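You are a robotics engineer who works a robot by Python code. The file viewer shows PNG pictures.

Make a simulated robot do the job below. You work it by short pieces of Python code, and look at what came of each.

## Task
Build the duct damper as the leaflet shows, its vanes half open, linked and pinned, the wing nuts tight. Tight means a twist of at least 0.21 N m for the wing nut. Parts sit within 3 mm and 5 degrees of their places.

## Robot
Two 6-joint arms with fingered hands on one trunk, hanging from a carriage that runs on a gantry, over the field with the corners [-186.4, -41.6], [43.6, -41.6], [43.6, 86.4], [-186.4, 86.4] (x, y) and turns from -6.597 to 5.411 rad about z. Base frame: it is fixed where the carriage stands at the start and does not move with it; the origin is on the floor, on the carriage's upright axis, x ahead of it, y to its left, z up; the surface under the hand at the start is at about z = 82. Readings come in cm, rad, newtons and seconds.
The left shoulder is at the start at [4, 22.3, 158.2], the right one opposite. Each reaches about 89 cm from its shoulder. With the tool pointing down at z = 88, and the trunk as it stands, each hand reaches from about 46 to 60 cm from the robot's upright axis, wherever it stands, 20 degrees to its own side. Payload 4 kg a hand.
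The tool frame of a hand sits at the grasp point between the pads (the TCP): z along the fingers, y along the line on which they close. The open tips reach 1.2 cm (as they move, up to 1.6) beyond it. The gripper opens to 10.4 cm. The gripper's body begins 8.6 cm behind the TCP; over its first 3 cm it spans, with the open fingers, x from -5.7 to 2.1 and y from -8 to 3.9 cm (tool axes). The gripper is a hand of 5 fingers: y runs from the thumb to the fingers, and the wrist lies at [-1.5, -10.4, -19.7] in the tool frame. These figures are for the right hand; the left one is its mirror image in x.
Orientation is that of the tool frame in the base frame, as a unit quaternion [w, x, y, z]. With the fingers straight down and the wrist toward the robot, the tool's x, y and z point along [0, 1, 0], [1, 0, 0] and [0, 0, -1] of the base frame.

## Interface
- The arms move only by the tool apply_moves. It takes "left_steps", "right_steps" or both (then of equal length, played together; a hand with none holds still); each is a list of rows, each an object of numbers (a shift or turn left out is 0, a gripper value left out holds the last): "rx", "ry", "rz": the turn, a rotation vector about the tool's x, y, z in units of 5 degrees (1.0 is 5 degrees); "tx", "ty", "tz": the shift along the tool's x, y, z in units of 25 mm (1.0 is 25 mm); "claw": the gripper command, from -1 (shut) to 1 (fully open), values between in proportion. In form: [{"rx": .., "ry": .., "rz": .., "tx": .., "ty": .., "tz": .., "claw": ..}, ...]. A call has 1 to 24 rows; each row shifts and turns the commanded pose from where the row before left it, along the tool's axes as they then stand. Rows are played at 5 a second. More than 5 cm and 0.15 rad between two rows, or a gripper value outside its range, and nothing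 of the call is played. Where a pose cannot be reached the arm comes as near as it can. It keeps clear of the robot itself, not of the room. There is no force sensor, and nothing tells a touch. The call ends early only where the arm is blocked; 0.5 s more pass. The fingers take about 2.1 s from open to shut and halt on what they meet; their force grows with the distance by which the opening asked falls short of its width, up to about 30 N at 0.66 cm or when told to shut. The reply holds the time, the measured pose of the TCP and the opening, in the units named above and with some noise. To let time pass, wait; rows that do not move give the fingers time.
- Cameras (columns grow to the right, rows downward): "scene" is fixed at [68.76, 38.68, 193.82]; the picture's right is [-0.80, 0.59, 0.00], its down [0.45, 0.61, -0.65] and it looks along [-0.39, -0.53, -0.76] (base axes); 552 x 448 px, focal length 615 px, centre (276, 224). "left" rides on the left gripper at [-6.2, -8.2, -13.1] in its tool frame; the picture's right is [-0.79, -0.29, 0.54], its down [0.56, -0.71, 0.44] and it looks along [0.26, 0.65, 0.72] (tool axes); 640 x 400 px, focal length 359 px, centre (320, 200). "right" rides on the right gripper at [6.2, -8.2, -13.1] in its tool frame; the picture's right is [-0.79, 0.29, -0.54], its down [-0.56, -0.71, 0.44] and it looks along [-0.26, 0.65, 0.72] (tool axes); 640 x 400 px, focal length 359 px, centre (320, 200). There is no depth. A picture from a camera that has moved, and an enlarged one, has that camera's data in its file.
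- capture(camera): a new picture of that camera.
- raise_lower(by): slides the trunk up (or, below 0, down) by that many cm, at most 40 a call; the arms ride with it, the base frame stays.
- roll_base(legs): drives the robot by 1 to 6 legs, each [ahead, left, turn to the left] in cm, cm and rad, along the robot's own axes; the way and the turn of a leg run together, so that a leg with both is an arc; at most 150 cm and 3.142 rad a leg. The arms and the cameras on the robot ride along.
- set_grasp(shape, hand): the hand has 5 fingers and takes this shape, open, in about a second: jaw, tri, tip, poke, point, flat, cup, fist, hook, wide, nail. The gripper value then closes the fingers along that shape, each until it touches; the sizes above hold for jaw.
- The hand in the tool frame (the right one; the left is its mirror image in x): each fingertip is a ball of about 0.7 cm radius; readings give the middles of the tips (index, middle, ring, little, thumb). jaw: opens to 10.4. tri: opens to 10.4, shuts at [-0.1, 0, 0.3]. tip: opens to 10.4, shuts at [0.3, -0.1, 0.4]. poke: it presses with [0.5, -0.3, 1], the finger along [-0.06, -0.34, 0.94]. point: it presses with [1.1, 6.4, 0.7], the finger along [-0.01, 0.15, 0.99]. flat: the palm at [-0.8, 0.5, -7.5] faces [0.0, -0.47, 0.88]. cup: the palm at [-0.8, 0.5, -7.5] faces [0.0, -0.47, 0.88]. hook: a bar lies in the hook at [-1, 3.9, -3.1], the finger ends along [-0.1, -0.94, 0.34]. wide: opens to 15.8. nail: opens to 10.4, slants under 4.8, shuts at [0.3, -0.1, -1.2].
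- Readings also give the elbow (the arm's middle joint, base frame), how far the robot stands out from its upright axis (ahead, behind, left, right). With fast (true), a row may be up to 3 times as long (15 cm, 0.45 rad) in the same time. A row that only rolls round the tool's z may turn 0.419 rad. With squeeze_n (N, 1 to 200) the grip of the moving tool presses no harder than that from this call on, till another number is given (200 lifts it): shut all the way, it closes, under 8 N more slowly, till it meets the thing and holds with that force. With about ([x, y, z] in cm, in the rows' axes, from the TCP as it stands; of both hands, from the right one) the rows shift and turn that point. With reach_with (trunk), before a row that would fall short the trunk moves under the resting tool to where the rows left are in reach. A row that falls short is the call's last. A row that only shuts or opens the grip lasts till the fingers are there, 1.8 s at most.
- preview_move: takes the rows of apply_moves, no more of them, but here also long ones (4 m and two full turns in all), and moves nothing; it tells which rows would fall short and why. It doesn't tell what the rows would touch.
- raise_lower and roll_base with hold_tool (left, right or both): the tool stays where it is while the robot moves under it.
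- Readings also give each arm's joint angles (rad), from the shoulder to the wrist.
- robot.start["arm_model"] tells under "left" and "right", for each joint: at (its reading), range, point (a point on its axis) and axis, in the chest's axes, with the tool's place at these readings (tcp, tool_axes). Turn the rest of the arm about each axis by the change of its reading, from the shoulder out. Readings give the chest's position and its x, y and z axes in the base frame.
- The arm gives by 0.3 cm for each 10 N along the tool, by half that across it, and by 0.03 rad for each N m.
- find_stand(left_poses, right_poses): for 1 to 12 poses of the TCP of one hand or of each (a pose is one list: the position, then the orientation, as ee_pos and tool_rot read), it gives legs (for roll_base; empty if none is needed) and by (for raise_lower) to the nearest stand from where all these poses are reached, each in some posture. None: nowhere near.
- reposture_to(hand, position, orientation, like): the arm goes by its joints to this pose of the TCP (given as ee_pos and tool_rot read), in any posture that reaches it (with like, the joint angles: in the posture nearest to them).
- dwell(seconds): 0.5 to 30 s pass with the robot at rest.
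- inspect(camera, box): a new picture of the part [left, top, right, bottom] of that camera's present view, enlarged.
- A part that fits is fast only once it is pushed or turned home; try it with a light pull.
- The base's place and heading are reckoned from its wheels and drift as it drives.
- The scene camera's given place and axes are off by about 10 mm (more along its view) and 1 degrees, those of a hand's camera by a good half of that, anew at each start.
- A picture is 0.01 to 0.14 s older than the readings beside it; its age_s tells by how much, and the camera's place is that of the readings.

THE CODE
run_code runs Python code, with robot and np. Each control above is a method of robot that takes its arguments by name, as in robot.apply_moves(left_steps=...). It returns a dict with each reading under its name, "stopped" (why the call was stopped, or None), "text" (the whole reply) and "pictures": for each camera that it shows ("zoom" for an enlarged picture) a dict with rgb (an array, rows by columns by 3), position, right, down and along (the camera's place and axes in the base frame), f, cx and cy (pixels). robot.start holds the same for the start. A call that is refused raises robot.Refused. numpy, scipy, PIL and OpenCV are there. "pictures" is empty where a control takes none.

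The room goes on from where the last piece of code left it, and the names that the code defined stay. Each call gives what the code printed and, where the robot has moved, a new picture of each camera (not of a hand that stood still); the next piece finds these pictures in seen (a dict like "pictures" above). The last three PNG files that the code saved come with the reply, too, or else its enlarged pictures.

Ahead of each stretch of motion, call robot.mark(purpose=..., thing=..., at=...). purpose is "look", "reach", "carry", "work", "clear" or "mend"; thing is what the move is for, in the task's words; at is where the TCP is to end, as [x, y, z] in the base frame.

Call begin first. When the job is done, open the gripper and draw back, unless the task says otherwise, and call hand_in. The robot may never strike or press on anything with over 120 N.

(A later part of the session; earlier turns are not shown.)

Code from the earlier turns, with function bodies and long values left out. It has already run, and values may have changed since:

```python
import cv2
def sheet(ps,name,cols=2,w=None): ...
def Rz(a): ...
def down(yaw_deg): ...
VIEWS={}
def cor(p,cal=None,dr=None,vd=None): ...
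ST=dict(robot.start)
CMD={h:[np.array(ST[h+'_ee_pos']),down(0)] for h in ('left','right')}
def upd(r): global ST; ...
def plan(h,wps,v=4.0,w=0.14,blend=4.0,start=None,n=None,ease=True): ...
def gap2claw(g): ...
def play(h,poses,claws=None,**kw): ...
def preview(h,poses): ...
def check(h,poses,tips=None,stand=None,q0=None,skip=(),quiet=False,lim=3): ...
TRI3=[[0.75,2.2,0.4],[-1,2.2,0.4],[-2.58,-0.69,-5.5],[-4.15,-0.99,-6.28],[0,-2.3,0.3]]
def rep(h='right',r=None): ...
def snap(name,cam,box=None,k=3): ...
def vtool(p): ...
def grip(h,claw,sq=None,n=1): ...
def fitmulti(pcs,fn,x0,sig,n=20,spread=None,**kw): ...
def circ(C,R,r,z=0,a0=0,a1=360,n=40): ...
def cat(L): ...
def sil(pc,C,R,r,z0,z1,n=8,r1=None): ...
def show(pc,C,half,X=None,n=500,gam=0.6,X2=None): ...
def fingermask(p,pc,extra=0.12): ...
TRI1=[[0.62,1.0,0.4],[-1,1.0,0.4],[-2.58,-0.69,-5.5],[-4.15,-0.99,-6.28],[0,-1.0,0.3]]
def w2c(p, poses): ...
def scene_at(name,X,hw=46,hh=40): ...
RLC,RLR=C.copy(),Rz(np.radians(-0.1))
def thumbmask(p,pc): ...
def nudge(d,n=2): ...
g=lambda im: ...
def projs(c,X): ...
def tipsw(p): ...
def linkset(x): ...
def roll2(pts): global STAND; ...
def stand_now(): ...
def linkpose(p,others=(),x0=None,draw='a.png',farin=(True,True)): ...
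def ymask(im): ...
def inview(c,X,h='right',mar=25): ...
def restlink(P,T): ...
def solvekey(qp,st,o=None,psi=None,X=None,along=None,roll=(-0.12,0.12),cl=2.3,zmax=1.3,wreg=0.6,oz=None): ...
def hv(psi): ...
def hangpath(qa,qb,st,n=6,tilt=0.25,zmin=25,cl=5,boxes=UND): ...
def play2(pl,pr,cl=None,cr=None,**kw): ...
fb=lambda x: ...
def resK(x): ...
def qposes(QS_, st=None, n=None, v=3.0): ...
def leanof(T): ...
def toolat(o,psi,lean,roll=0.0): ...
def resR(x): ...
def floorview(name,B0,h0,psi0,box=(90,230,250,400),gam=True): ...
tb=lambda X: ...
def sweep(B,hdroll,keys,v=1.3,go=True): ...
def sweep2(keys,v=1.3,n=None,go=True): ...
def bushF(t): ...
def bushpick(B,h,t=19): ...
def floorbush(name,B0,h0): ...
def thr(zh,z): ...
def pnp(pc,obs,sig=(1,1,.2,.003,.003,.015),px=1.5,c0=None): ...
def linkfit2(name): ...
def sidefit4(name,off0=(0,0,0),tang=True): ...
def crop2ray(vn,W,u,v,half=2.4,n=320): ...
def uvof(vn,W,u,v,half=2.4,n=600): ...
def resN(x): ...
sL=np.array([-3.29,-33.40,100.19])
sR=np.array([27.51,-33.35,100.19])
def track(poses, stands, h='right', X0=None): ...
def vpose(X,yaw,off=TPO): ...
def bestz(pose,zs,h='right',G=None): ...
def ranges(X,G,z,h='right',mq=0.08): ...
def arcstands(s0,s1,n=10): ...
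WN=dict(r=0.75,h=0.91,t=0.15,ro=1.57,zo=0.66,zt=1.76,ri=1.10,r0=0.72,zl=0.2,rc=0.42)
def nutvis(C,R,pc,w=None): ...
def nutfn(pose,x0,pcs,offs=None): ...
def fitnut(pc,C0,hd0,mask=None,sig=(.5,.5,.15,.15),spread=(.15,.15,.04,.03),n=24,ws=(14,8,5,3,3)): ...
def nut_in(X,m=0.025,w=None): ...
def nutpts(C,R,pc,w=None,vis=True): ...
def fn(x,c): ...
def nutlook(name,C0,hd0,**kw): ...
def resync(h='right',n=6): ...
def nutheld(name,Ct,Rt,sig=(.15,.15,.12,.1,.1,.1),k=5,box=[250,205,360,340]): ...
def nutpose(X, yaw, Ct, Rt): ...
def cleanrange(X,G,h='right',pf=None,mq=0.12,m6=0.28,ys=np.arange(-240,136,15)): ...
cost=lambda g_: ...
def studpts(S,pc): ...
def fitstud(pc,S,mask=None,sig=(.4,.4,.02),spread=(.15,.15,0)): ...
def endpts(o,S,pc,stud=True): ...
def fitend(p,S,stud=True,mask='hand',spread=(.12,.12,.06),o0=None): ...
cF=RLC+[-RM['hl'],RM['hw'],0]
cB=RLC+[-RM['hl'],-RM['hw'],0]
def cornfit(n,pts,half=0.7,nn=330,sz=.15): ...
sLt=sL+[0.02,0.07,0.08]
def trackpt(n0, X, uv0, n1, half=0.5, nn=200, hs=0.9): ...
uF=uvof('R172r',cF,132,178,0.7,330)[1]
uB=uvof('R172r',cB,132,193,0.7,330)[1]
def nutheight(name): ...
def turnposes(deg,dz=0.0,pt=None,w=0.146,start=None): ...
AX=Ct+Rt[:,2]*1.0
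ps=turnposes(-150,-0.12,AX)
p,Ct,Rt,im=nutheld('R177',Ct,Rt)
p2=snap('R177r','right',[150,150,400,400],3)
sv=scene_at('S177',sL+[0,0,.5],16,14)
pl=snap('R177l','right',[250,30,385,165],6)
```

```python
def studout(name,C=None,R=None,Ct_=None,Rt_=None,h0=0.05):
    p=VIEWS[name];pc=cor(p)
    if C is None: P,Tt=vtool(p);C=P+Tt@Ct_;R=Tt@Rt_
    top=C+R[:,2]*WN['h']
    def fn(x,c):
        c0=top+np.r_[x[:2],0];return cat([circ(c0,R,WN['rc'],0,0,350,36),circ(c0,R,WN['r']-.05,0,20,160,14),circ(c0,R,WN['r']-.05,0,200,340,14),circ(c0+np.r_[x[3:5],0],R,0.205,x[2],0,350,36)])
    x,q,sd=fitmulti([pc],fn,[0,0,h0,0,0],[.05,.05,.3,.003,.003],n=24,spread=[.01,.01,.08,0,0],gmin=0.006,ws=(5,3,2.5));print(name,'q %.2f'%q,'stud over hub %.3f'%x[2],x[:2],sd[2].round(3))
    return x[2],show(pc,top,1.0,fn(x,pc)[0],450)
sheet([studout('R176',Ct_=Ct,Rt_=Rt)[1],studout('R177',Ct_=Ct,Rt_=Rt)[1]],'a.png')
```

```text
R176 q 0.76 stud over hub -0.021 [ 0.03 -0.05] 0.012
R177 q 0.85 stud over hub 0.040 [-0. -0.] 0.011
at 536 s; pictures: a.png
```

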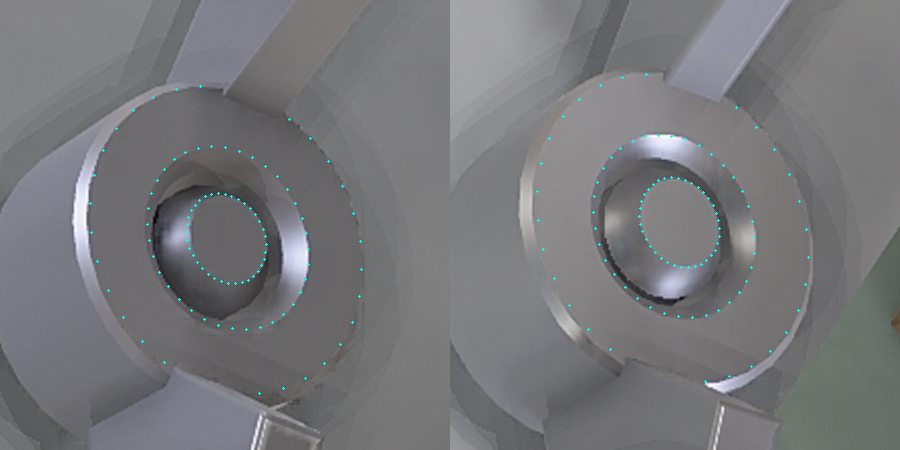

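```python
ps=turnposes(-125,-0.02,Ct+Rt[:,2]*1.0);check('right',ps,ST['right_fingertips']);print(preview('right',ps)[:30])
play('right',ps);rep();print(ST['right_fingertips'])
p,Ct,Rt,im=nutheld('R178',Ct,Rt);p2=snap('R178r','right',[150,150,400,400],3)
sv=scene_at('S178',sL+[0,0,.5],30,26)
sheet([g(p2['rgb']),im,studout('R178',Ct_=Ct,Rt_=Rt)[1],cv2.resize(g(sv['rgb']),None,fx=2,fy=2,interpolation=cv2.INTER_CUBIC)],'b.png',2,w=1300)
```

```text
rows 17 ikerr 0.00 maxdq 0.15 qend [ 0.17  0.29  0.    1.09 -0.06 -1.83  2.56] min|q6| 0.63 margin 0.18(j6) [(0.6, 'toprail', 'tip4', 10), (0.8, 'studL', 'tip0', 0), (0.9, 'bush4', 'tip4', 14), (0.9, 'shaft4', 'thumb', 12), (1.0, 'postL', 'tip4', 0)]
every row is in reach
right fi
right t 539.3 P [ -3.03 -32.76 100.59] dP [ 0.12  0.12 -0.13] dR [ 0.19 -0.55 -0.2 ] gap 2.21 q [ 0.17  0.29  0.    1.08 -0.05 -1.82  2.57]
[[0.7, 1.08, 0.21], [-0.99, -0.25, -5.89], [-2.7, -0.43, -6.63], [-4.31, -0.77, -7.0], [-0.16, -1.96, 0.31]]
held q 0.31 dx [-0.13  0.04  0.09] dr [ 5.1  -1.48 -4.32] sd [0.02 0.04 0.06] [0.3 0.5 0.3] | base [ -3.11 -33.06  99.03] axis [-0.12  0.01  0.99] tips [[-1.02, -0.1, 1.5], [2.1, -0.17, 1.0]]
R178 q 0.36 stud over hub 0.059 [0.02 0.01] 0.016
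at 539 s; pictures: scene, right, b.png
```

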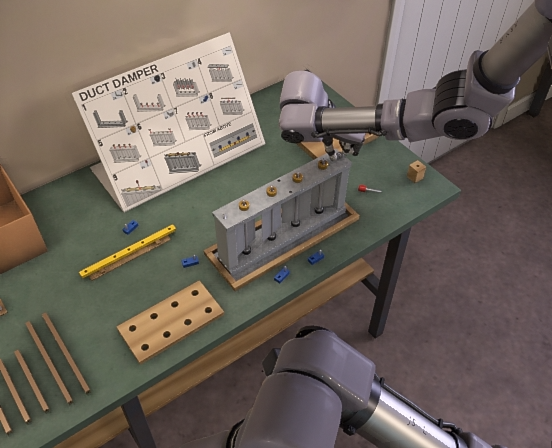

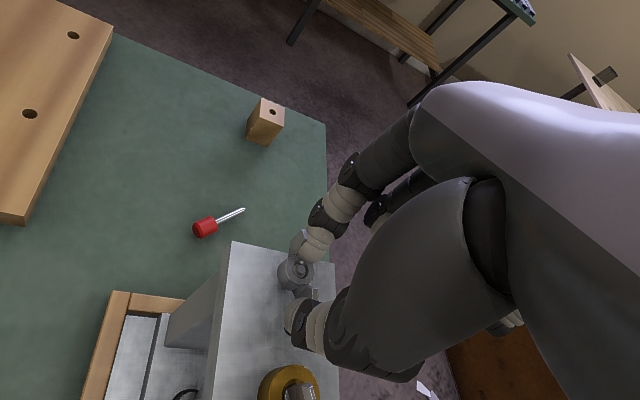

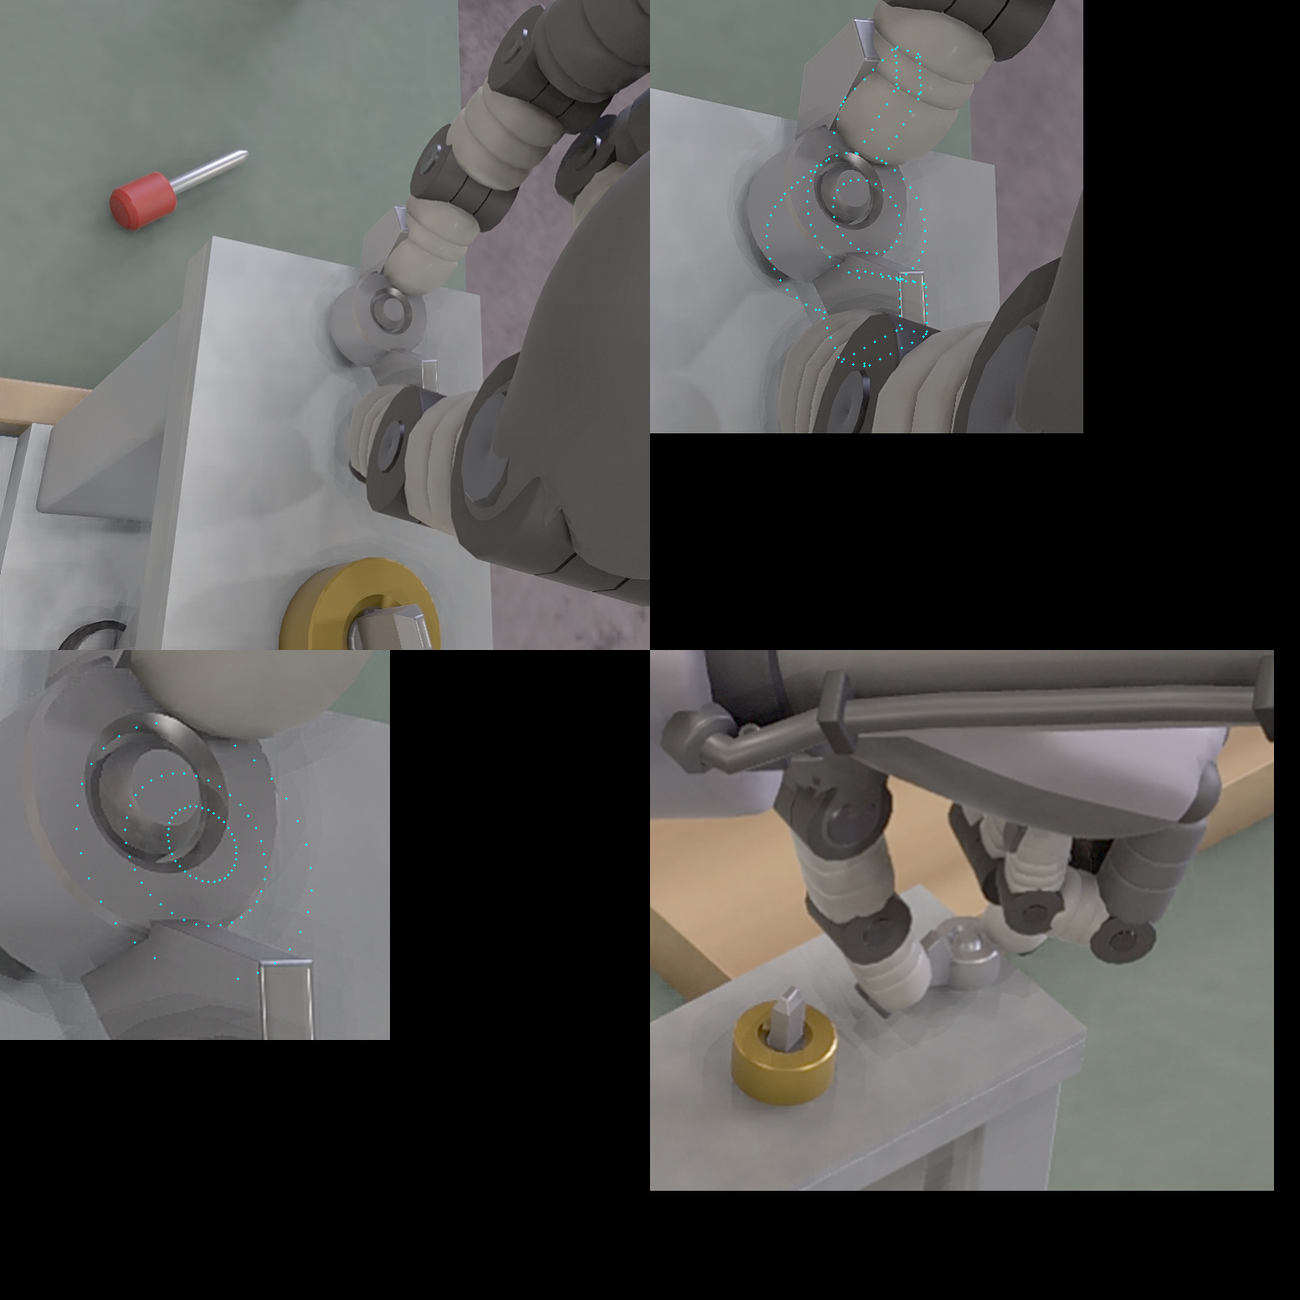

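```python
pc=cor(VIEWS['R178']);p=VIEWS['R178']
C,hd,im=fitnut(pc,np.r_[sLt[:2],99.2],190.,mask=fingermask(p,pc),sig=(.4,.4,.1,.4),spread=(.2,.2,.03,.15),n=60)
h_,im2=studout('R178',C=C,R=Rz(np.radians(hd)))
print('tips in nut frame',((tipsw(p)[[0,4]]-C)@Rz(np.radians(hd))).round(2).tolist(),'nut in tool',vtool(p)[1].T@(C-vtool(p)[0]))
pc2=cor(VIEWS['R178r']);o=pnp(pc2,[(cB,213*750/650,237*750/650),(cF,480*750/650,295*750/650)],sig=(1,1,1,.001,.001,.01),px=1.0,c0=sL)[0][:3];print('nut in map',C-o)
sheet([im,im2],'a.png')
```

```text
nut q 0.49 [ -3.4  -33.36  99.18] hd 190.5 [0.02 0.02 0.04]
R178 q 0.86 stud over hub 0.081 [0. 0.] 0.012
tips in nut frame [[0.85, -0.44, 1.22], [-2.2, 0.38, 1.1]] nut in tool [0.64 0.12 1.42]
off [-0.06 -0.09  0.06] rot [0.   0.   0.39] at [ -3.29 -33.4  100.19] res [0.0, -0.2, -0.0, 0.2]
nut in map [ -3.33 -33.27  99.12]
at 539 s; pictures: a.png
```

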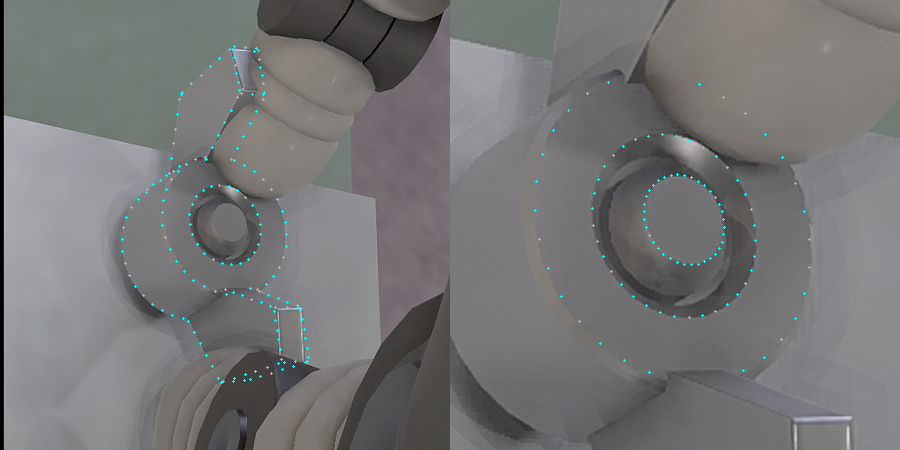

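```python
sp0=cor(VIEWS['S165t']);sp1=cor(VIEWS['S177']);I3=np.eye(3)
def fn(x,c):
    S=sLt+np.r_[x[:2],0];H=np.r_[RLC[0]-15.405,RLC[1],98.94]+np.r_[x[:2],0]
    return cat([studpts(S+[0,0,x[2]],c),endpts(np.r_[x[:2],0],sL,c,False)])
x,q,sd=fitmulti([sp0],fn,np.zeros(3),[.4,.4,.2],n=30,spread=[.1,.1,.05],gmin=0.006,ws=(5,3,2.5));print(q,x,sd)
im=show(sp0,sL-[0,0,.8],3.5,fn(x,sp0)[0],600)
C,hd,im2=fitnut(sp1,np.r_[sLt[:2]+x[:2],99.2],115.,sig=(.02,.02,.3,.2),spread=(.01,.01,.1,.05),ws=(5,3,2.5))
ims=[im,im2]
for n,W in (('R160',sL),('R115',sR)):
    pc=cor(VIEWS[n])
    def fn2(x,c):
        S=W+x[:3];return cat([studpts(S,c),circ(np.r_[S[:2]+x[4:6],S[2]-x[3]],I3,0.36,0,0,350,30)])
    x2,q,sd=fitmulti([pc],fn2,[0,0,0,1.3,0,0],[.3,.1,.3,.3,.05,.02],n=60,spread=[.1,.03,.1,.05,.02,0],gmin=0.006,ws=(10,5,3,2.5));print(n,q,x2,sd);ims.append(show(pc,W-[0,0,.6],1.2,fn2(x2,pc)[0],600))
sheet(ims,'a.png',2)
```

```text
0.8695652173913043 [-0.03  0.03 -0.08] [0.02 0.02 0.05]
nut q 0.76 [ -3.3  -33.3   99.25] hd 118.5 [0.02 0.02 0.02]
R160 0.6857142857142857 [ 0.    0.02 -0.01  1.29  0.01  0.  ] [0.03 0.09 0.01 0.01 0.01 0.02]
R115 0.6714285714285714 [-0.04  0.01  0.02  1.31  0.02  0.  ] [0.02 0.1  0.01 0.01 0.01 0.02]
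at 539 s; pictures: a.png
```

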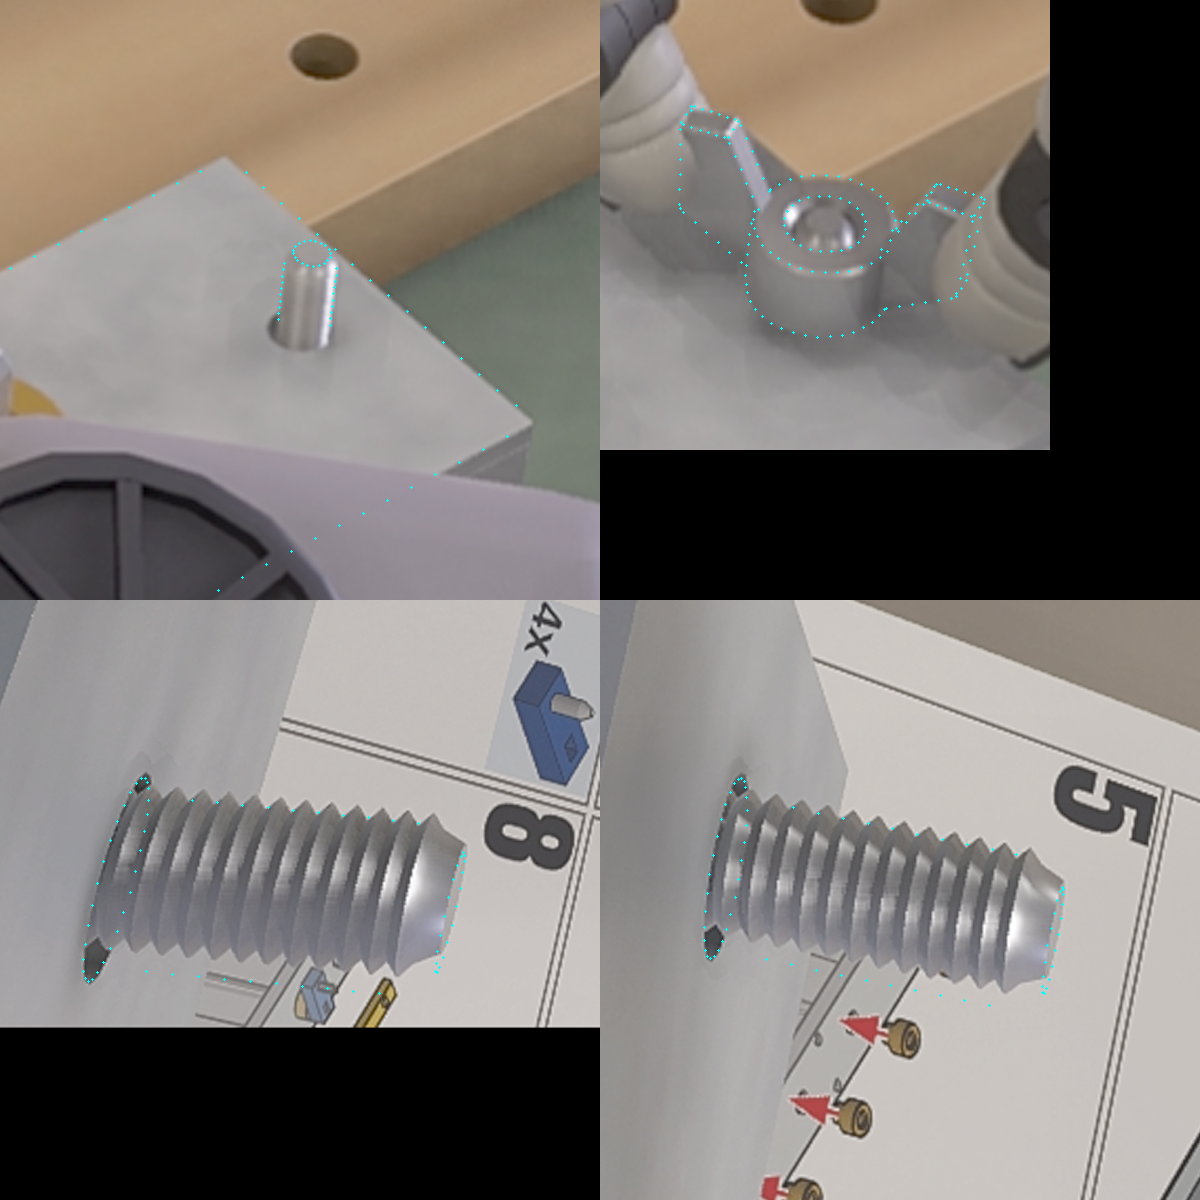

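```python
grip('right',gap2claw(3.6),8);print(ST['right_fingertips'])
SV=sLt+[-0.06,-0.09,0.06]   # stud as this stand's views place it
IT=np.array([0.93,3.3,0.42]);YO=-85.;TO=down(YO)
def orb(a,z,rho=1.5,S=None): return (np.r_[(SV if S is None else S)[:2],z]+rho*hv(np.radians(a))-TO@IT,TO)
P0,T0=vtool(VIEWS['R178']);zb=99.3+1.3
Pe,_=orb(285,zb+1.6)
wp=[(P0+[0,0,1.0],T0)]+[((P0+[0,0,2.1])*(1-s_)+(Pe+[0,0,.2])*s_,down(-200+(YO+200)*s_)) for s_ in np.linspace(0.05,1,10)]
ps=plan('right',w2c(VIEWS['R178'],wp),v=1.2,w=0.146,blend=0.6);check('right',ps,ST['right_fingertips']);print(preview('right',ps)[:30])
play('right',ps,[None]*6+[gap2claw(5.5)]*(len(ps)-6));rep();print(ST['right_fingertips'])
p=snap('R179','right',[180,130,380,330],4);pc=cor(p)
C,hd,im=fitnut(pc,np.r_[SV[:2],99.3],190.,mask=fingermask(p,pc),sig=(.4,.4,.03,.4),spread=(.2,.2,.01,.15),n=60)
h_,im2=studout('R179',C=C,R=Rz(np.radians(hd)));print('index rel',tipsw(p)[0]-C)
sheet([g(p['rgb']),im,im2],'b.png',3)
```

```text
[[0.79, 2.42, 0.31], [-0.93, -0.38, -4.75], [-2.58, -0.69, -5.54], [-4.15, -1.05, -6.19], [0.07, -2.63, 0.27]]
rows 17 ikerr 0.00 maxdq 0.11 qend [-0.51  0.5   0.    1.68 -0.16 -0.74  1.13] min|q6| 0.74 margin 0.14(j6) [(0.8, 'bush4', 'tip4', 0), (1.0, 'shaft4', 'tip4', 0), (1.4, 'toprail', 'tip4', 0), (1.6, 'studL', 'tip0', 0), (2.0, 'postL', 'tip4', 0)]
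every row is in reach
right fi
right t 544.7 P [ -4.43 -31.82 102.8 ] dP [-0.18 -0.09 -0.15] dR [-0.19 -0.15 -0.02] gap 5.3 q [-0.51  0.5   0.    1.67 -0.17 -0.73  1.14]
[[0.92, 3.29, 0.41], [-0.98, -0.36, -4.7], [-2.56, -0.71, -5.54], [-4.15, -1.05, -6.19], [-0.07, -3.55, 0.25]]
nut q 0.75 [ -3.4  -33.34  99.27] hd 190.5 [0.01 0.02 0.03]
R179 q 0.95 stud over hub 0.080 [ 0. -0.] 0.016
index rel [ 0.16 -1.73  3.16]
at 545 s; pictures: scene, right
```

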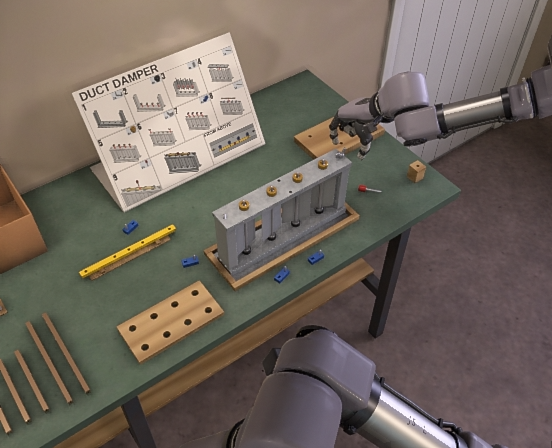

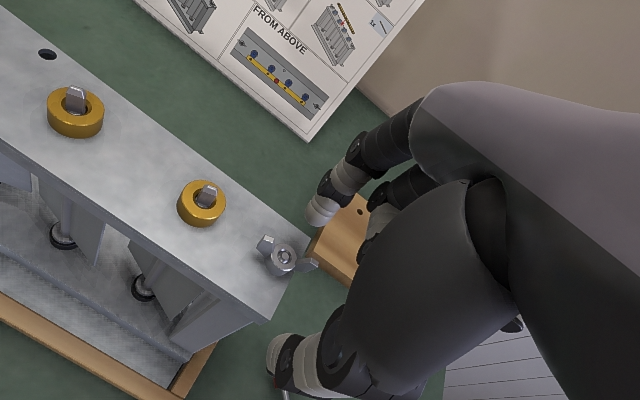

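```python
SV=C.copy();IT=np.array([0.92,3.29,0.41]);TO=vtool(p)[1];zb=SV[2]+1.3
def orbit(a0,a1,z0,z1,step=26,rho=1.5):
    n=int(round((a0-a1)/step));aa=np.r_[np.linspace(a0,a1+step*0.45,n+1)[1:],a1]
    return [orb(a,z0+(z1-z0)*(a0-a)/(a0-a1),rho) for a in aa]
wp=[orb(277,zb+1.2,1.6),orb(274,zb+0.5,1.55),orb(265,zb+0.05,1.5)]+orbit(265,-90,zb,zb-0.1)
ps=w2c(p,wp);check('right',ps,ST['right_fingertips'])
play('right',ps);rep();print(ST['right_fingertips'])
def nutnow(name,hd0,z0,S=None,box=[220,170,380,330]):
    p=snap(name,'right',box,5);pc=cor(p);S=SV if S is None else S;best=None
    C,hd,im=fitnut(pc,np.r_[S[:2],z0],hd0,mask=fingermask(p,pc),sig=(.4,.4,.03,.5),spread=(.12,.12,.01,.25),n=70)
    h_,im2=studout(name,C=C,R=Rz(np.radians(hd)),h0=0.2);print('tips in nut frame',((tipsw(p)[[0,1,4]]-C)@Rz(np.radians(hd))).round(2).tolist())
    sheet([g(p['rgb']),im,im2],name+'.png',3,w=1500);return p,C,hd,h_
p,C,hd,h_=nutnow('R180',-118,99.15)
```

```text
rows 18 ikerr 0.01 maxdq 0.03 qend [-0.49  0.47  0.    1.6  -0.19 -0.69  1.12] min|q6| 0.66 margin 0.59(j1) [(0.4, 'studL', 'tip0', 3), (1.0, 'toprail', 'tip0', 4), (1.3, 'postL', 'tip0', 8), (1.6, 'bush4', 'tip0', 13), (2.2, 'shaft4', 'tip0', 13)]
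right t 548.7 P [ -4.47 -31.74 100.91] dP [-0.07 -0.23 -0.07] dR [-0.28 -0.17 -0.02] gap 6.38 q [-0.48  0.47  0.    1.59 -0.2  -0.68  1.13]
[[0.97, 3.88, 0.51], [-0.98, -0.36, -4.7], [-2.56, -0.71, -5.54], [-4.15, -1.05, -6.19], [-0.07, -3.55, 0.25]]
nut q 0.46 [ -3.31 -33.42  99.14] hd -111.6 [0.01 0.02 0.03]
R180 q 0.85 stud over hub 0.156 [-0.  0.] 0.012
tips in nut frame [[1.94, 0.92, 1.32], [-1.0, -2.81, 6.46], [-4.22, -3.36, 1.48]]
at 549 s; pictures: scene, right, R180.png
```

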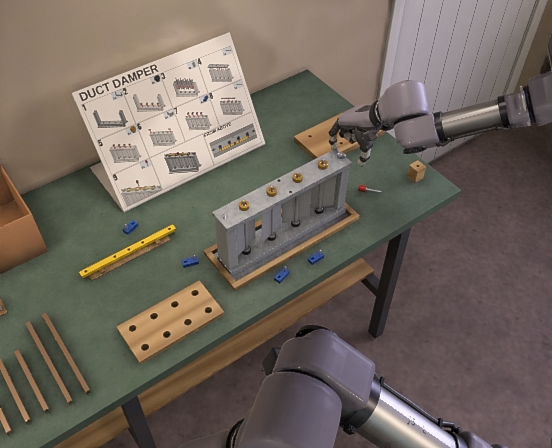

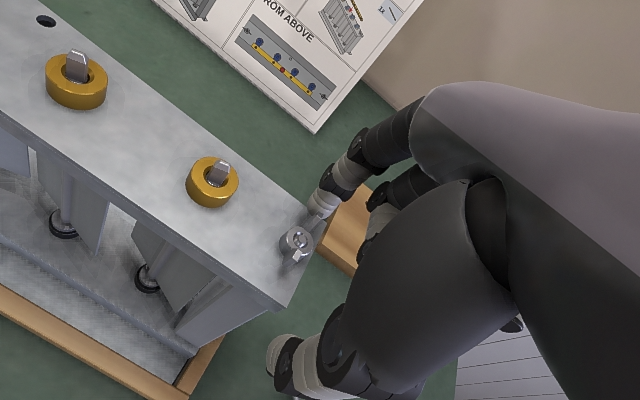

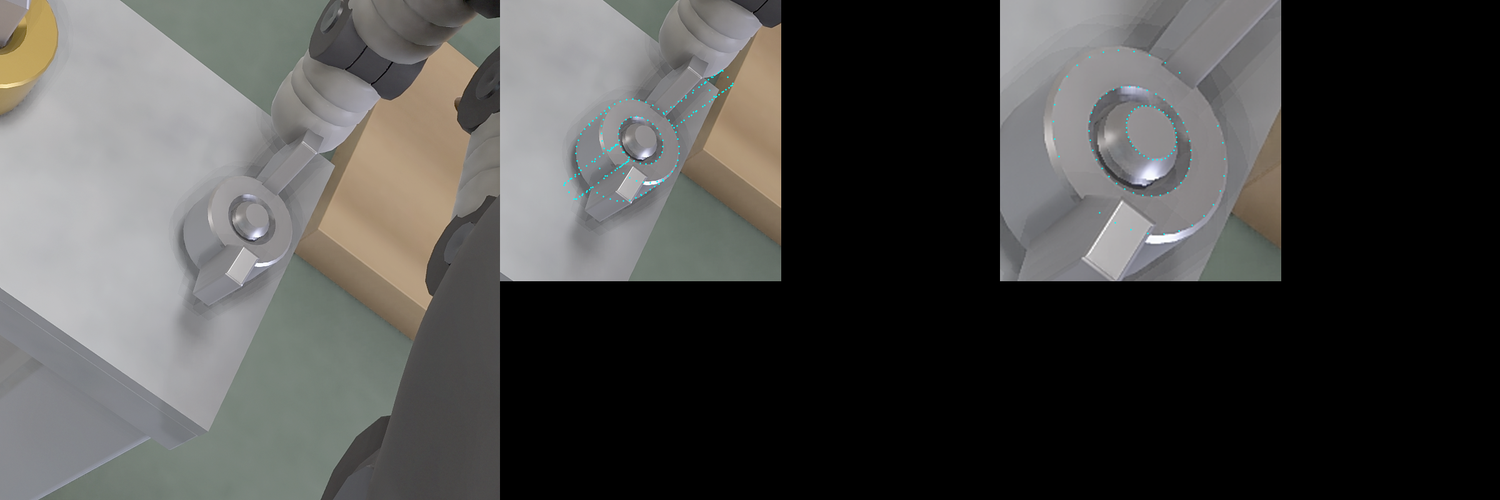

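```python
def hubpts(C,pc):
    I=np.eye(3);a=np.degrees(np.arctan2(*(pc['position']-C)[1::-1]))
    return cat([circ(C,I,WN['r']-.03,WN['h'],0,352,36),circ(C,I,WN['rc'],WN['h'],0,345,24),circ(C,I,WN['r']-.02,0.02,a-85,a+85,18)]+sil(pc,C,I,WN['r'],0.05,WN['h']-.05,6))
def scanhd(pc,C,mask=None):
    im=cv2.GaussianBlur(g(pc['rgb']).astype(np.float32).mean(2),(0,0),1.5);gx=cv2.Sobel(im,cv2.CV_32F,1,0)/8;gy=cv2.Sobel(im,cv2.CV_32F,0,1)/8;sc=[];H,W=im.shape
    for a in np.arange(0,180,1.5):
        R=Rz(np.radians(a));X,Tn=nutpts(C,R,pc);v=nutvis(C,R,pc);v[:108]=False;X,Tn=X[v],Tn[v];uv=projs(pc,X);t=projs(pc,X+0.01*Tn)-uv;t/=np.linalg.norm(t,axis=1,keepdims=True)
        ok=(uv[:,0]>1)&(uv[:,0]<W-2)&(uv[:,1]>1)&(uv[:,1]<H-2)
        if mask is not None: ok&=~mask(uv)
        u,w=uv[ok].round().astype(int).T;e=np.abs(gx[w,u]*t[ok,1]-gy[w,u]*t[ok,0])-0.7*np.abs(gx[w,u]*t[ok,0]+gy[w,u]*t[ok,1]);sc.append(np.clip(e,-1.5,2.5).sum()/(ok.sum()+20))
    return 1.5*int(np.argmax(sc))
def nutfit(name,z0,S=None,hd0=None,h0=0.25):
    p=VIEWS[name];pc=cor(p);S=SV if S is None else S;mk=thumbmask(p,pc) if p['cam']!='scene' else None;C0=np.r_[S[:2],z0]
    x,q,sd=fitmulti([pc],lambda x,c:hubpts(C0+x,c),np.zeros(3),[.4,.4,.01],n=40,spread=[.15,.15,0],masks=[mk],gmin=0.008,ws=(14,8,5,3,3))
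    hd=scanhd(pc,C0+x,mk)
    if hd0 is not None: hd+=180*round((hd0-hd)/180)
    C,hd,im=fitnut(pc,C0+x,hd,mask=mk,sig=(.05,.05,.01,.05),spread=(.01,.01,0,.01),n=4,ws=(5,3,3))
    h_,im2=studout(name,C=C,R=Rz(np.radians(hd)),h0=h0)
    if p['cam']!='scene': print('tips in nut frame',((tipsw(p)[[0,1,4]]-C)@Rz(np.radians(hd))).round(2).tolist())
    sheet([cv2.resize(g(p['rgb']),(450,450)),im,im2],name+'.png',3);return C,hd,h_
def nutnow(name,hd0,z0,S=None,box=[220,170,380,330],h0=0.25):
    p=snap(name,'right',box,5);return (p,*nutfit(name,z0,S,hd0,h0))
C,hd,h_=nutfit('R180',99.2,hd0=-100)
print([k for k in ST if 'tip' in k]);print(ST['text'][:1500])
```

```text
nut q 0.68 [ -3.3  -33.38  99.2 ] hd -91.7 [0.   0.01 0.01]
R180 q 0.86 stud over hub 0.158 [0. 0.] 0.012
tips in nut frame [[2.18, 0.19, 1.27], [-1.86, -2.31, 6.4], [-5.07, -1.74, 1.42]]
['left_fingertips', 'right_fingertips']
clock: 548.7
left_ee_pos: [58.29, 17.53, 122.35]
left_tool_rot: [-0.06, 0.855, 0.502, -0.113]
left_finger_gap: 3.59
left_shape: tip
left_fingertips: [[-0.77, 2.44, 0.39], [0.96, -0.33, -4.65], [2.64, -0.72, -5.69], [4.21, -1.0, -6.16], [-0.08, -2.48, 0.28]]
left_joint angles: [-0.099, 0.232, 0.0, 2.278, 0.192, -1.721, 0.483]
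left_elbow: [34.14, 42.39, 128.19]
right_ee_pos: [-4.45, -31.75, 100.88]
right_tool_rot: [0.006, 0.999, 0.044, 0.005]
right_finger_gap: 6.38
right_shape: tip
right_fingertips: [[0.97, 3.88, 0.51], [-0.98, -0.36, -4.7], [-2.56, -0.71, -5.54], [-4.15, -1.05, -6.19], [-0.07, -3.55, 0.25]]
right_joint angles: [-0.483, 0.466, 0.0, 1.59, -0.199, -0.675, 1.129]
right_elbow: [-22.42, 3.18, 133.42]
right joints allow a turn about the tool's z of: [2.443, -3.316]
trunk travel left (down, up): [-79.3, 0.7]
robot x, y, heading: [10.17, 24.25, -0.799]
stands out: [44.2, 14.8, 38.1, 55.5]
chest position: [10.0, 24.08, 161.87]
chest axes: [[0.6969, -0.7171, 0.0003], [0.7171, 0.6969, 0.0], [-0.0002, 0.0002, 1.0]]
at 549 s; pictures: R180.png
```

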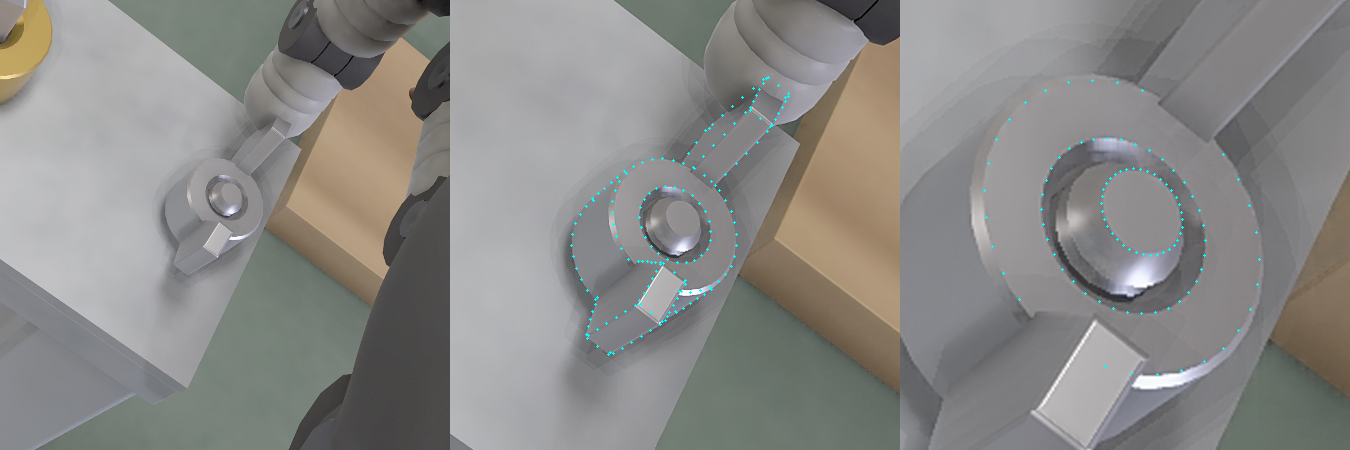

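```python
p9=VIEWS['R179'];z1=99.2+1.28
play('right',w2c(p9,[orb(-100,z1,2.0),orb(-125,z1,2.05),orb(-150,z1,1.6)]))
ps=w2c(p9,[orb(-175,z1,1.36)]+orbit(-175,-630+15,z1,z1-0.1,step=22,rho=1.32));print(len(ps))
play('right',ps,squeeze_n=20);rep();print(ST['right_fingertips'])
p,C,hd,h_=nutnow('R181',-90-15-360-180+15,99.1)
```

```text
22
right t 555.0 P [ -4.88 -28.81 100.72] dP [-0.14 -0.09 -0.18] dR [-0.23 -0.03 -0.09] gap 4.91 q [-0.55  0.44  0.    1.63 -0.27 -0.67  1.18]
[[0.77, 2.78, 0.46], [-0.98, -0.36, -4.7], [-2.56, -0.71, -5.54], [-4.15, -1.05, -6.19], [-0.07, -3.55, 0.25]]
nut q 0.55 [ -3.2  -33.34  99.1 ] hd -632.8 [0.   0.01 0.01]
R181 q 0.64 stud over hub 0.271 [0.01 0.01] 0.013
tips in nut frame [[1.73, 0.78, 1.2], [4.66, 2.99, 6.31], [7.89, 2.49, 1.33]]
at 555 s; pictures: scene, right, R181.png
```

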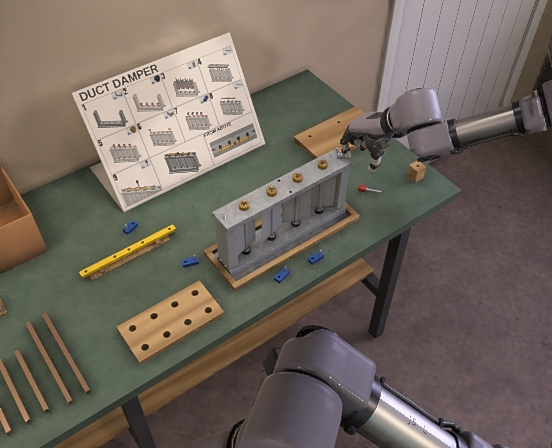

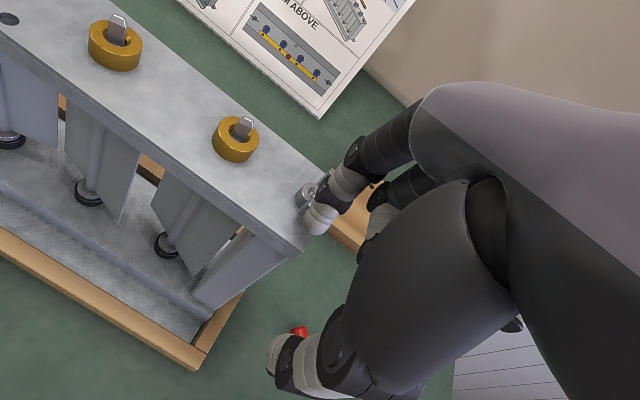

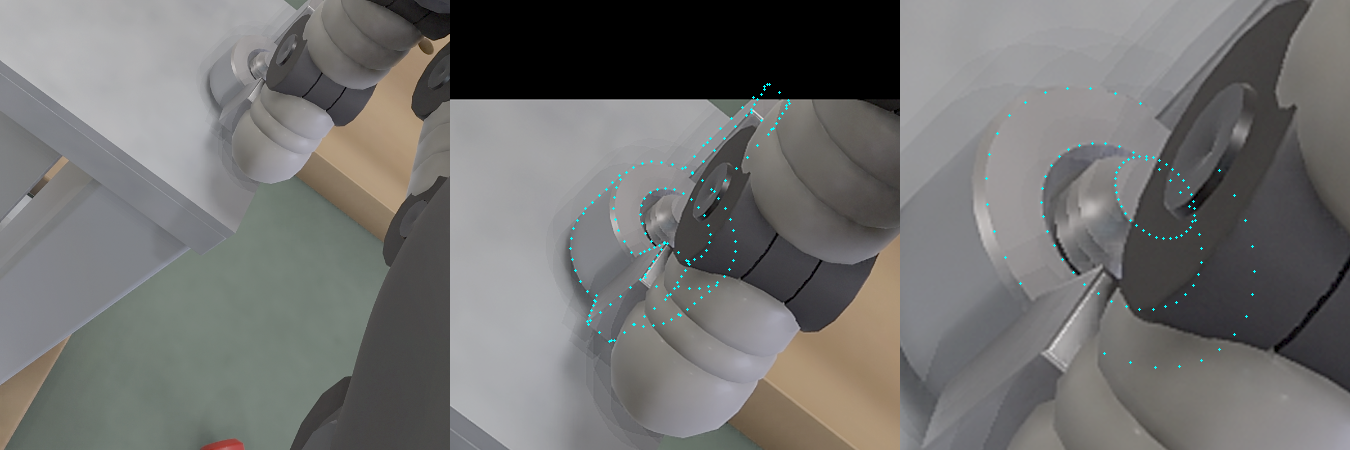

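```python
z1=99.1+1.28
wp=orbit(105,105-440,z1,z1-0.12,step=23,rho=1.3)[:-1]+[orb(105-442,z1+0.0,1.35),orb(105-432,z1+0.9,1.45)]
Pe=wp[-1][0];Pt=np.r_[SV[:2],103.0]-TO@np.array([-0.5,0,0]);wp+=[(Pe*.8+Pt*.2+[0,0,0.9],TO),(Pe*.3+Pt*.7+[0,0,0.3],TO),(Pt,TO)]
ps=w2c(p9,wp);print(len(ps));check('right',ps,ST['right_fingertips'])
play('right',ps);rep();print(ST['right_fingertips'])
p,C,hd,h_=nutnow('R182',87-440,99.0,box=[190,200,340,350],h0=0.37)
```

```text
24
rows 24 ikerr 0.01 maxdq 0.05 qend [-0.45  0.48  0.    1.66 -0.14 -0.78  1.08] min|q6| 0.66 margin 0.60(j1) [(-0.3, 'studL', 'tip0', 6), (0.7, 'toprail', 'tip0', 10), (1.0, 'postL', 'tip0', 15), (1.9, 'bush4', 'tip0', 4), (2.3, 'vane4', 'tip0', 3)]
right t 560.4 P [ -2.68 -33.21 103.12] dP [ 0.01 -0.05 -0.03] dR [-0.13 -0.13 -0.05] gap 5.58 q [-0.44  0.48  0.    1.65 -0.14 -0.77  1.08]
[[0.9, 3.4, 0.39], [-0.98, -0.36, -4.7], [-2.56, -0.71, -5.54], [-4.15, -1.05, -6.19], [-0.07, -3.55, 0.25]]
nut q 0.68 [ -3.26 -33.31  99.  ] hd -354.6 [0.01 0.01 0.01]
R182 q 0.84 stud over hub 0.382 [0. 0.] 0.014
tips in nut frame [[1.45, -3.4, 3.78], [-0.46, 0.42, 8.81], [0.51, 3.55, 3.84]]
at 560 s; pictures: scene, right, R182.png
```

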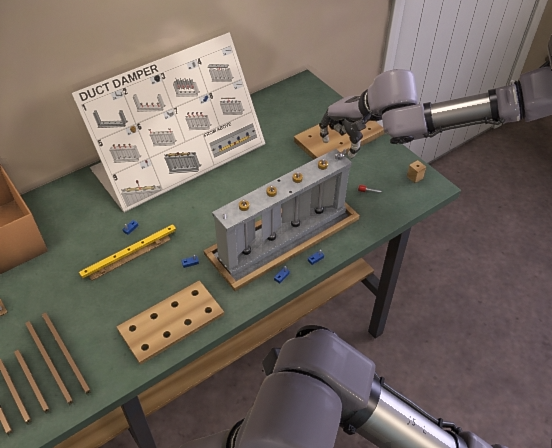

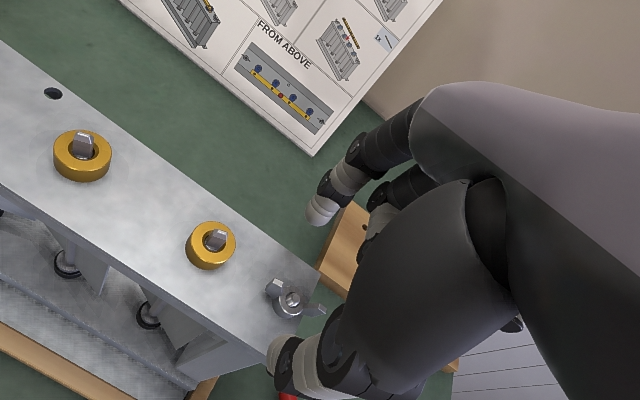

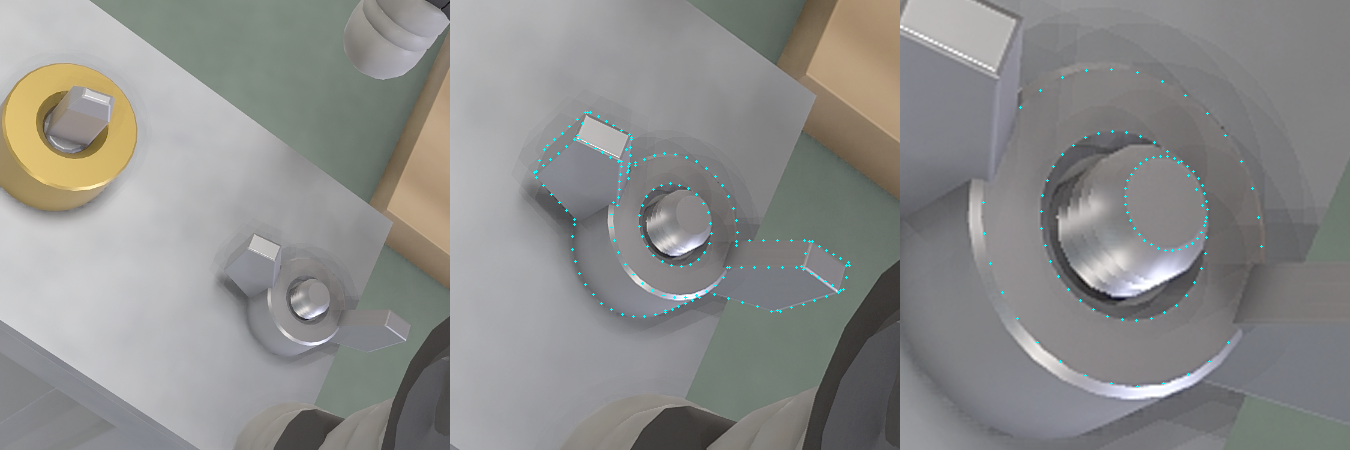

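```python
upd(robot.set_grasp(shape='tri',hand='right'));print(ST['right_fingertips'],ST['right_finger_gap'])
p2=VIEWS['R182'];CN=C.copy();TC=np.array([-0.5,-0.03,0.34]);ZB=1.25
def tripose(C,hd,al,dz=0.,near=-110):
    yaw=hd+90+al   # wing B lies al (<0) short of the tool's -x axis
    yaw+=180*round((near-yaw)/180);T=down(yaw);return np.array(C)+[0,0,ZB+dz]-T@TC,T
Pg,Tg=tripose(CN,5.4,-32);print(np.degrees(np.arctan2(Tg[1,1],Tg[0,1])),((Pg+np.array(TRI1)[[0,1,4]]@Tg.T-CN)@Rz(np.radians(5.4))).round(2))
```

```text
[[1.06, 5.8, 0.26], [-0.99, 5.63, 0.37], [-2.56, -0.71, -5.54], [-4.15, -1.05, -6.19], [-0.11, -5.92, 0.27]] 9.43
-116.6 [[ 0.4  -1.47  1.19]
 [-0.97 -0.61  1.19]
 [ 0.94  0.56  1.29]]
at 562 s; pictures: scene, right
```

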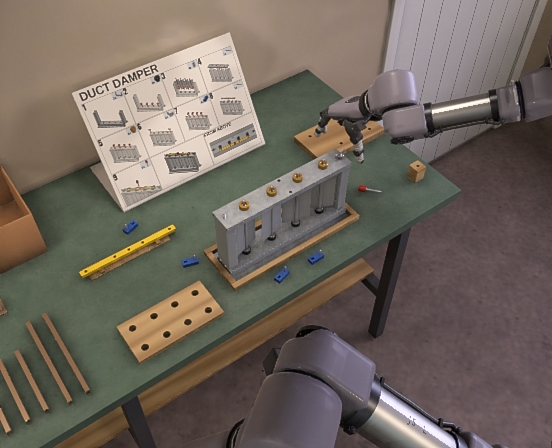

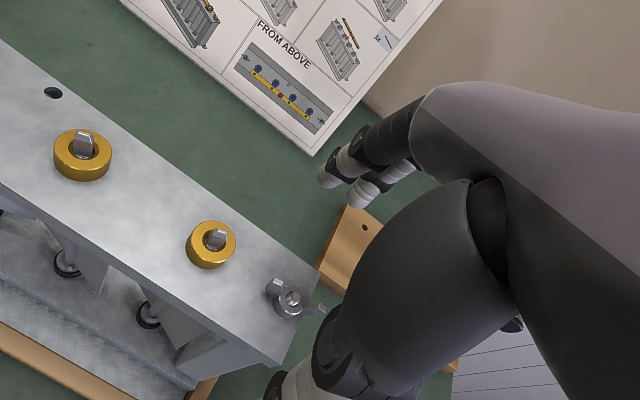

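```python
ps=plan('right',w2c(p2,[(Pg+[0,0,1.0],Tg),(Pg,Tg)]),v=0.6,w=0.11,blend=0.6);check('right',ps,TRI3)
play('right',ps,[gap2claw(2.2)]*len(ps),squeeze_n=15);rep();print(ST['right_fingertips'])
SV=CN.copy();p,C,hd,h_=nutnow('R183',5,99.0,box=[250,200,380,330],h0=0.38)
```

```text
rows 9 ikerr 0.00 maxdq 0.08 qend [-0.27  0.33  0.    1.5  -0.35 -1.09  1.5 ] min|q6| 0.81 margin 0.72(j1) [(0.6, 'toprail', 'tip0', 8), (0.9, 'postL', 'tip0', 8), (1.1, 'studL', 'tip1', 7), (1.7, 'bush4', 'tip4', 8), (2.1, 'vane4', 'tip4', 8)]
right t 565.8 P [ -2.83 -33.49 100.55] dP [-0.02 -0.03 -0.07] dR [ 0.09 -0.11  0.15] gap 2.25 q [-0.27  0.33  0.    1.49 -0.35 -1.08  1.5 ]
[[0.71, 1.55, 0.27], [-0.91, 1.43, 0.25], [-2.6, -0.68, -5.65], [-4.24, -0.97, -6.29], [0.02, -1.53, 0.22]]
nut q 0.43 [ -3.28 -33.36  99.  ] hd 5.2 [0.01 0.01 0.01]
R183 q 0.73 stud over hub 0.379 [ 0.01 -0.01] 0.013
tips in nut frame [[0.2, -1.9, 1.27], [-1.12, -0.95, 1.29], [1.22, 1.08, 1.33]]
at 566 s; pictures: scene, right, R183.png
```

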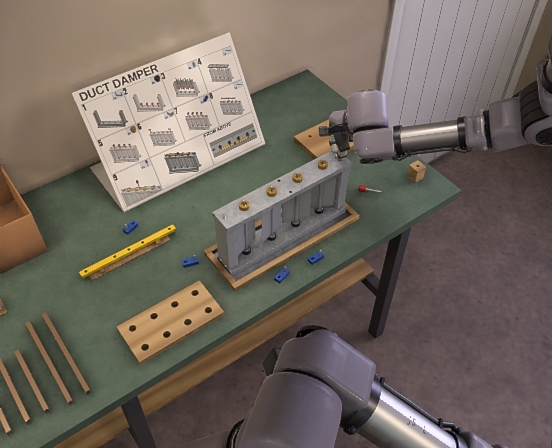

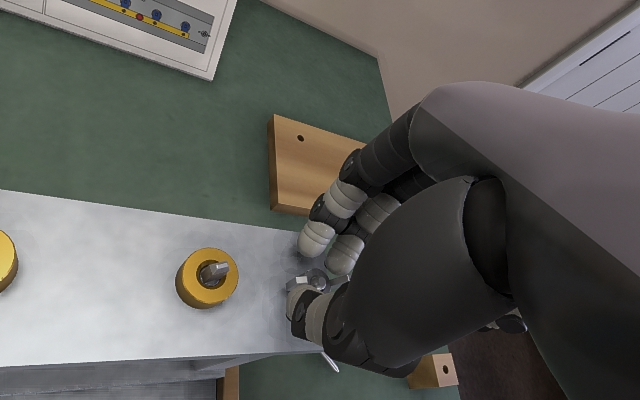

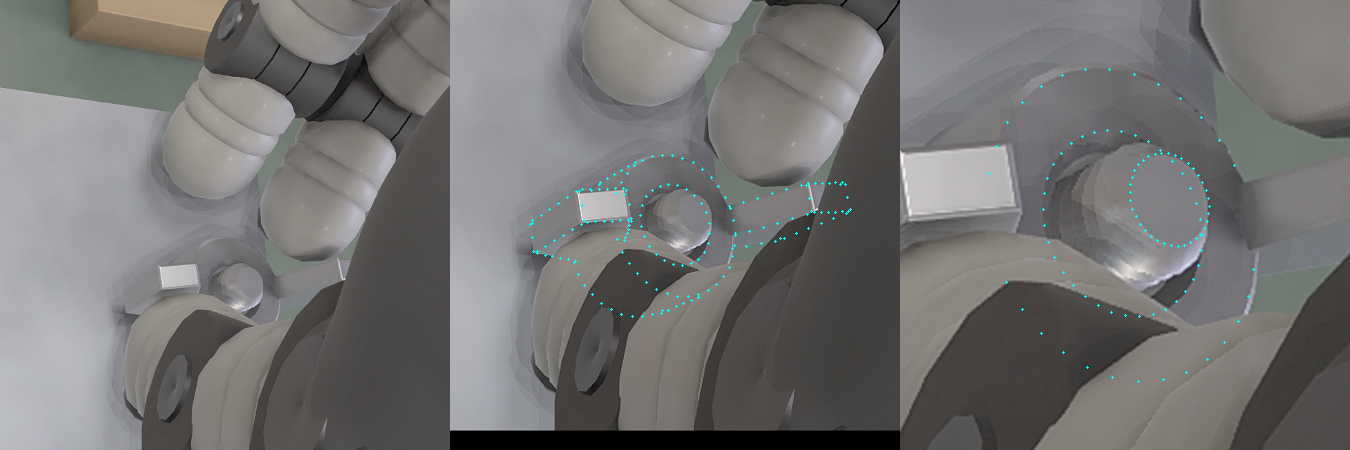

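```python
grip('right',-1,15);rep();print(ST['right_fingertips'])
p,C,hd,h_=nutnow('R184',-10,99.0,box=[250,200,380,330],h0=0.38)
```

```text
right t 566.9 P [ -2.84 -33.59 100.56] dP [-0.03 -0.13 -0.06] dR [ 0.06 -0.12  0.18] gap 0.63 q [-0.27  0.33  0.    1.49 -0.35 -1.08  1.49]
[[0.63, 0.66, 0.52], [-1.0, 1.31, 0.39], [-2.67, -0.7, -5.5], [-4.24, -0.97, -6.24], [0.07, -1.47, 0.31]]
nut q 0.26 [ -3.66 -33.54  99.  ] hd 27.2 [0.01 0.01 0.01]
R184 q 0.41 stud over hub 0.354 [0.02 0.01] 0.016
tips in nut frame [[0.5, -1.35, 1.04], [-0.99, -0.42, 1.17], [1.89, 0.37, 1.26]]
at 567 s; pictures: scene, right, R184.png
```

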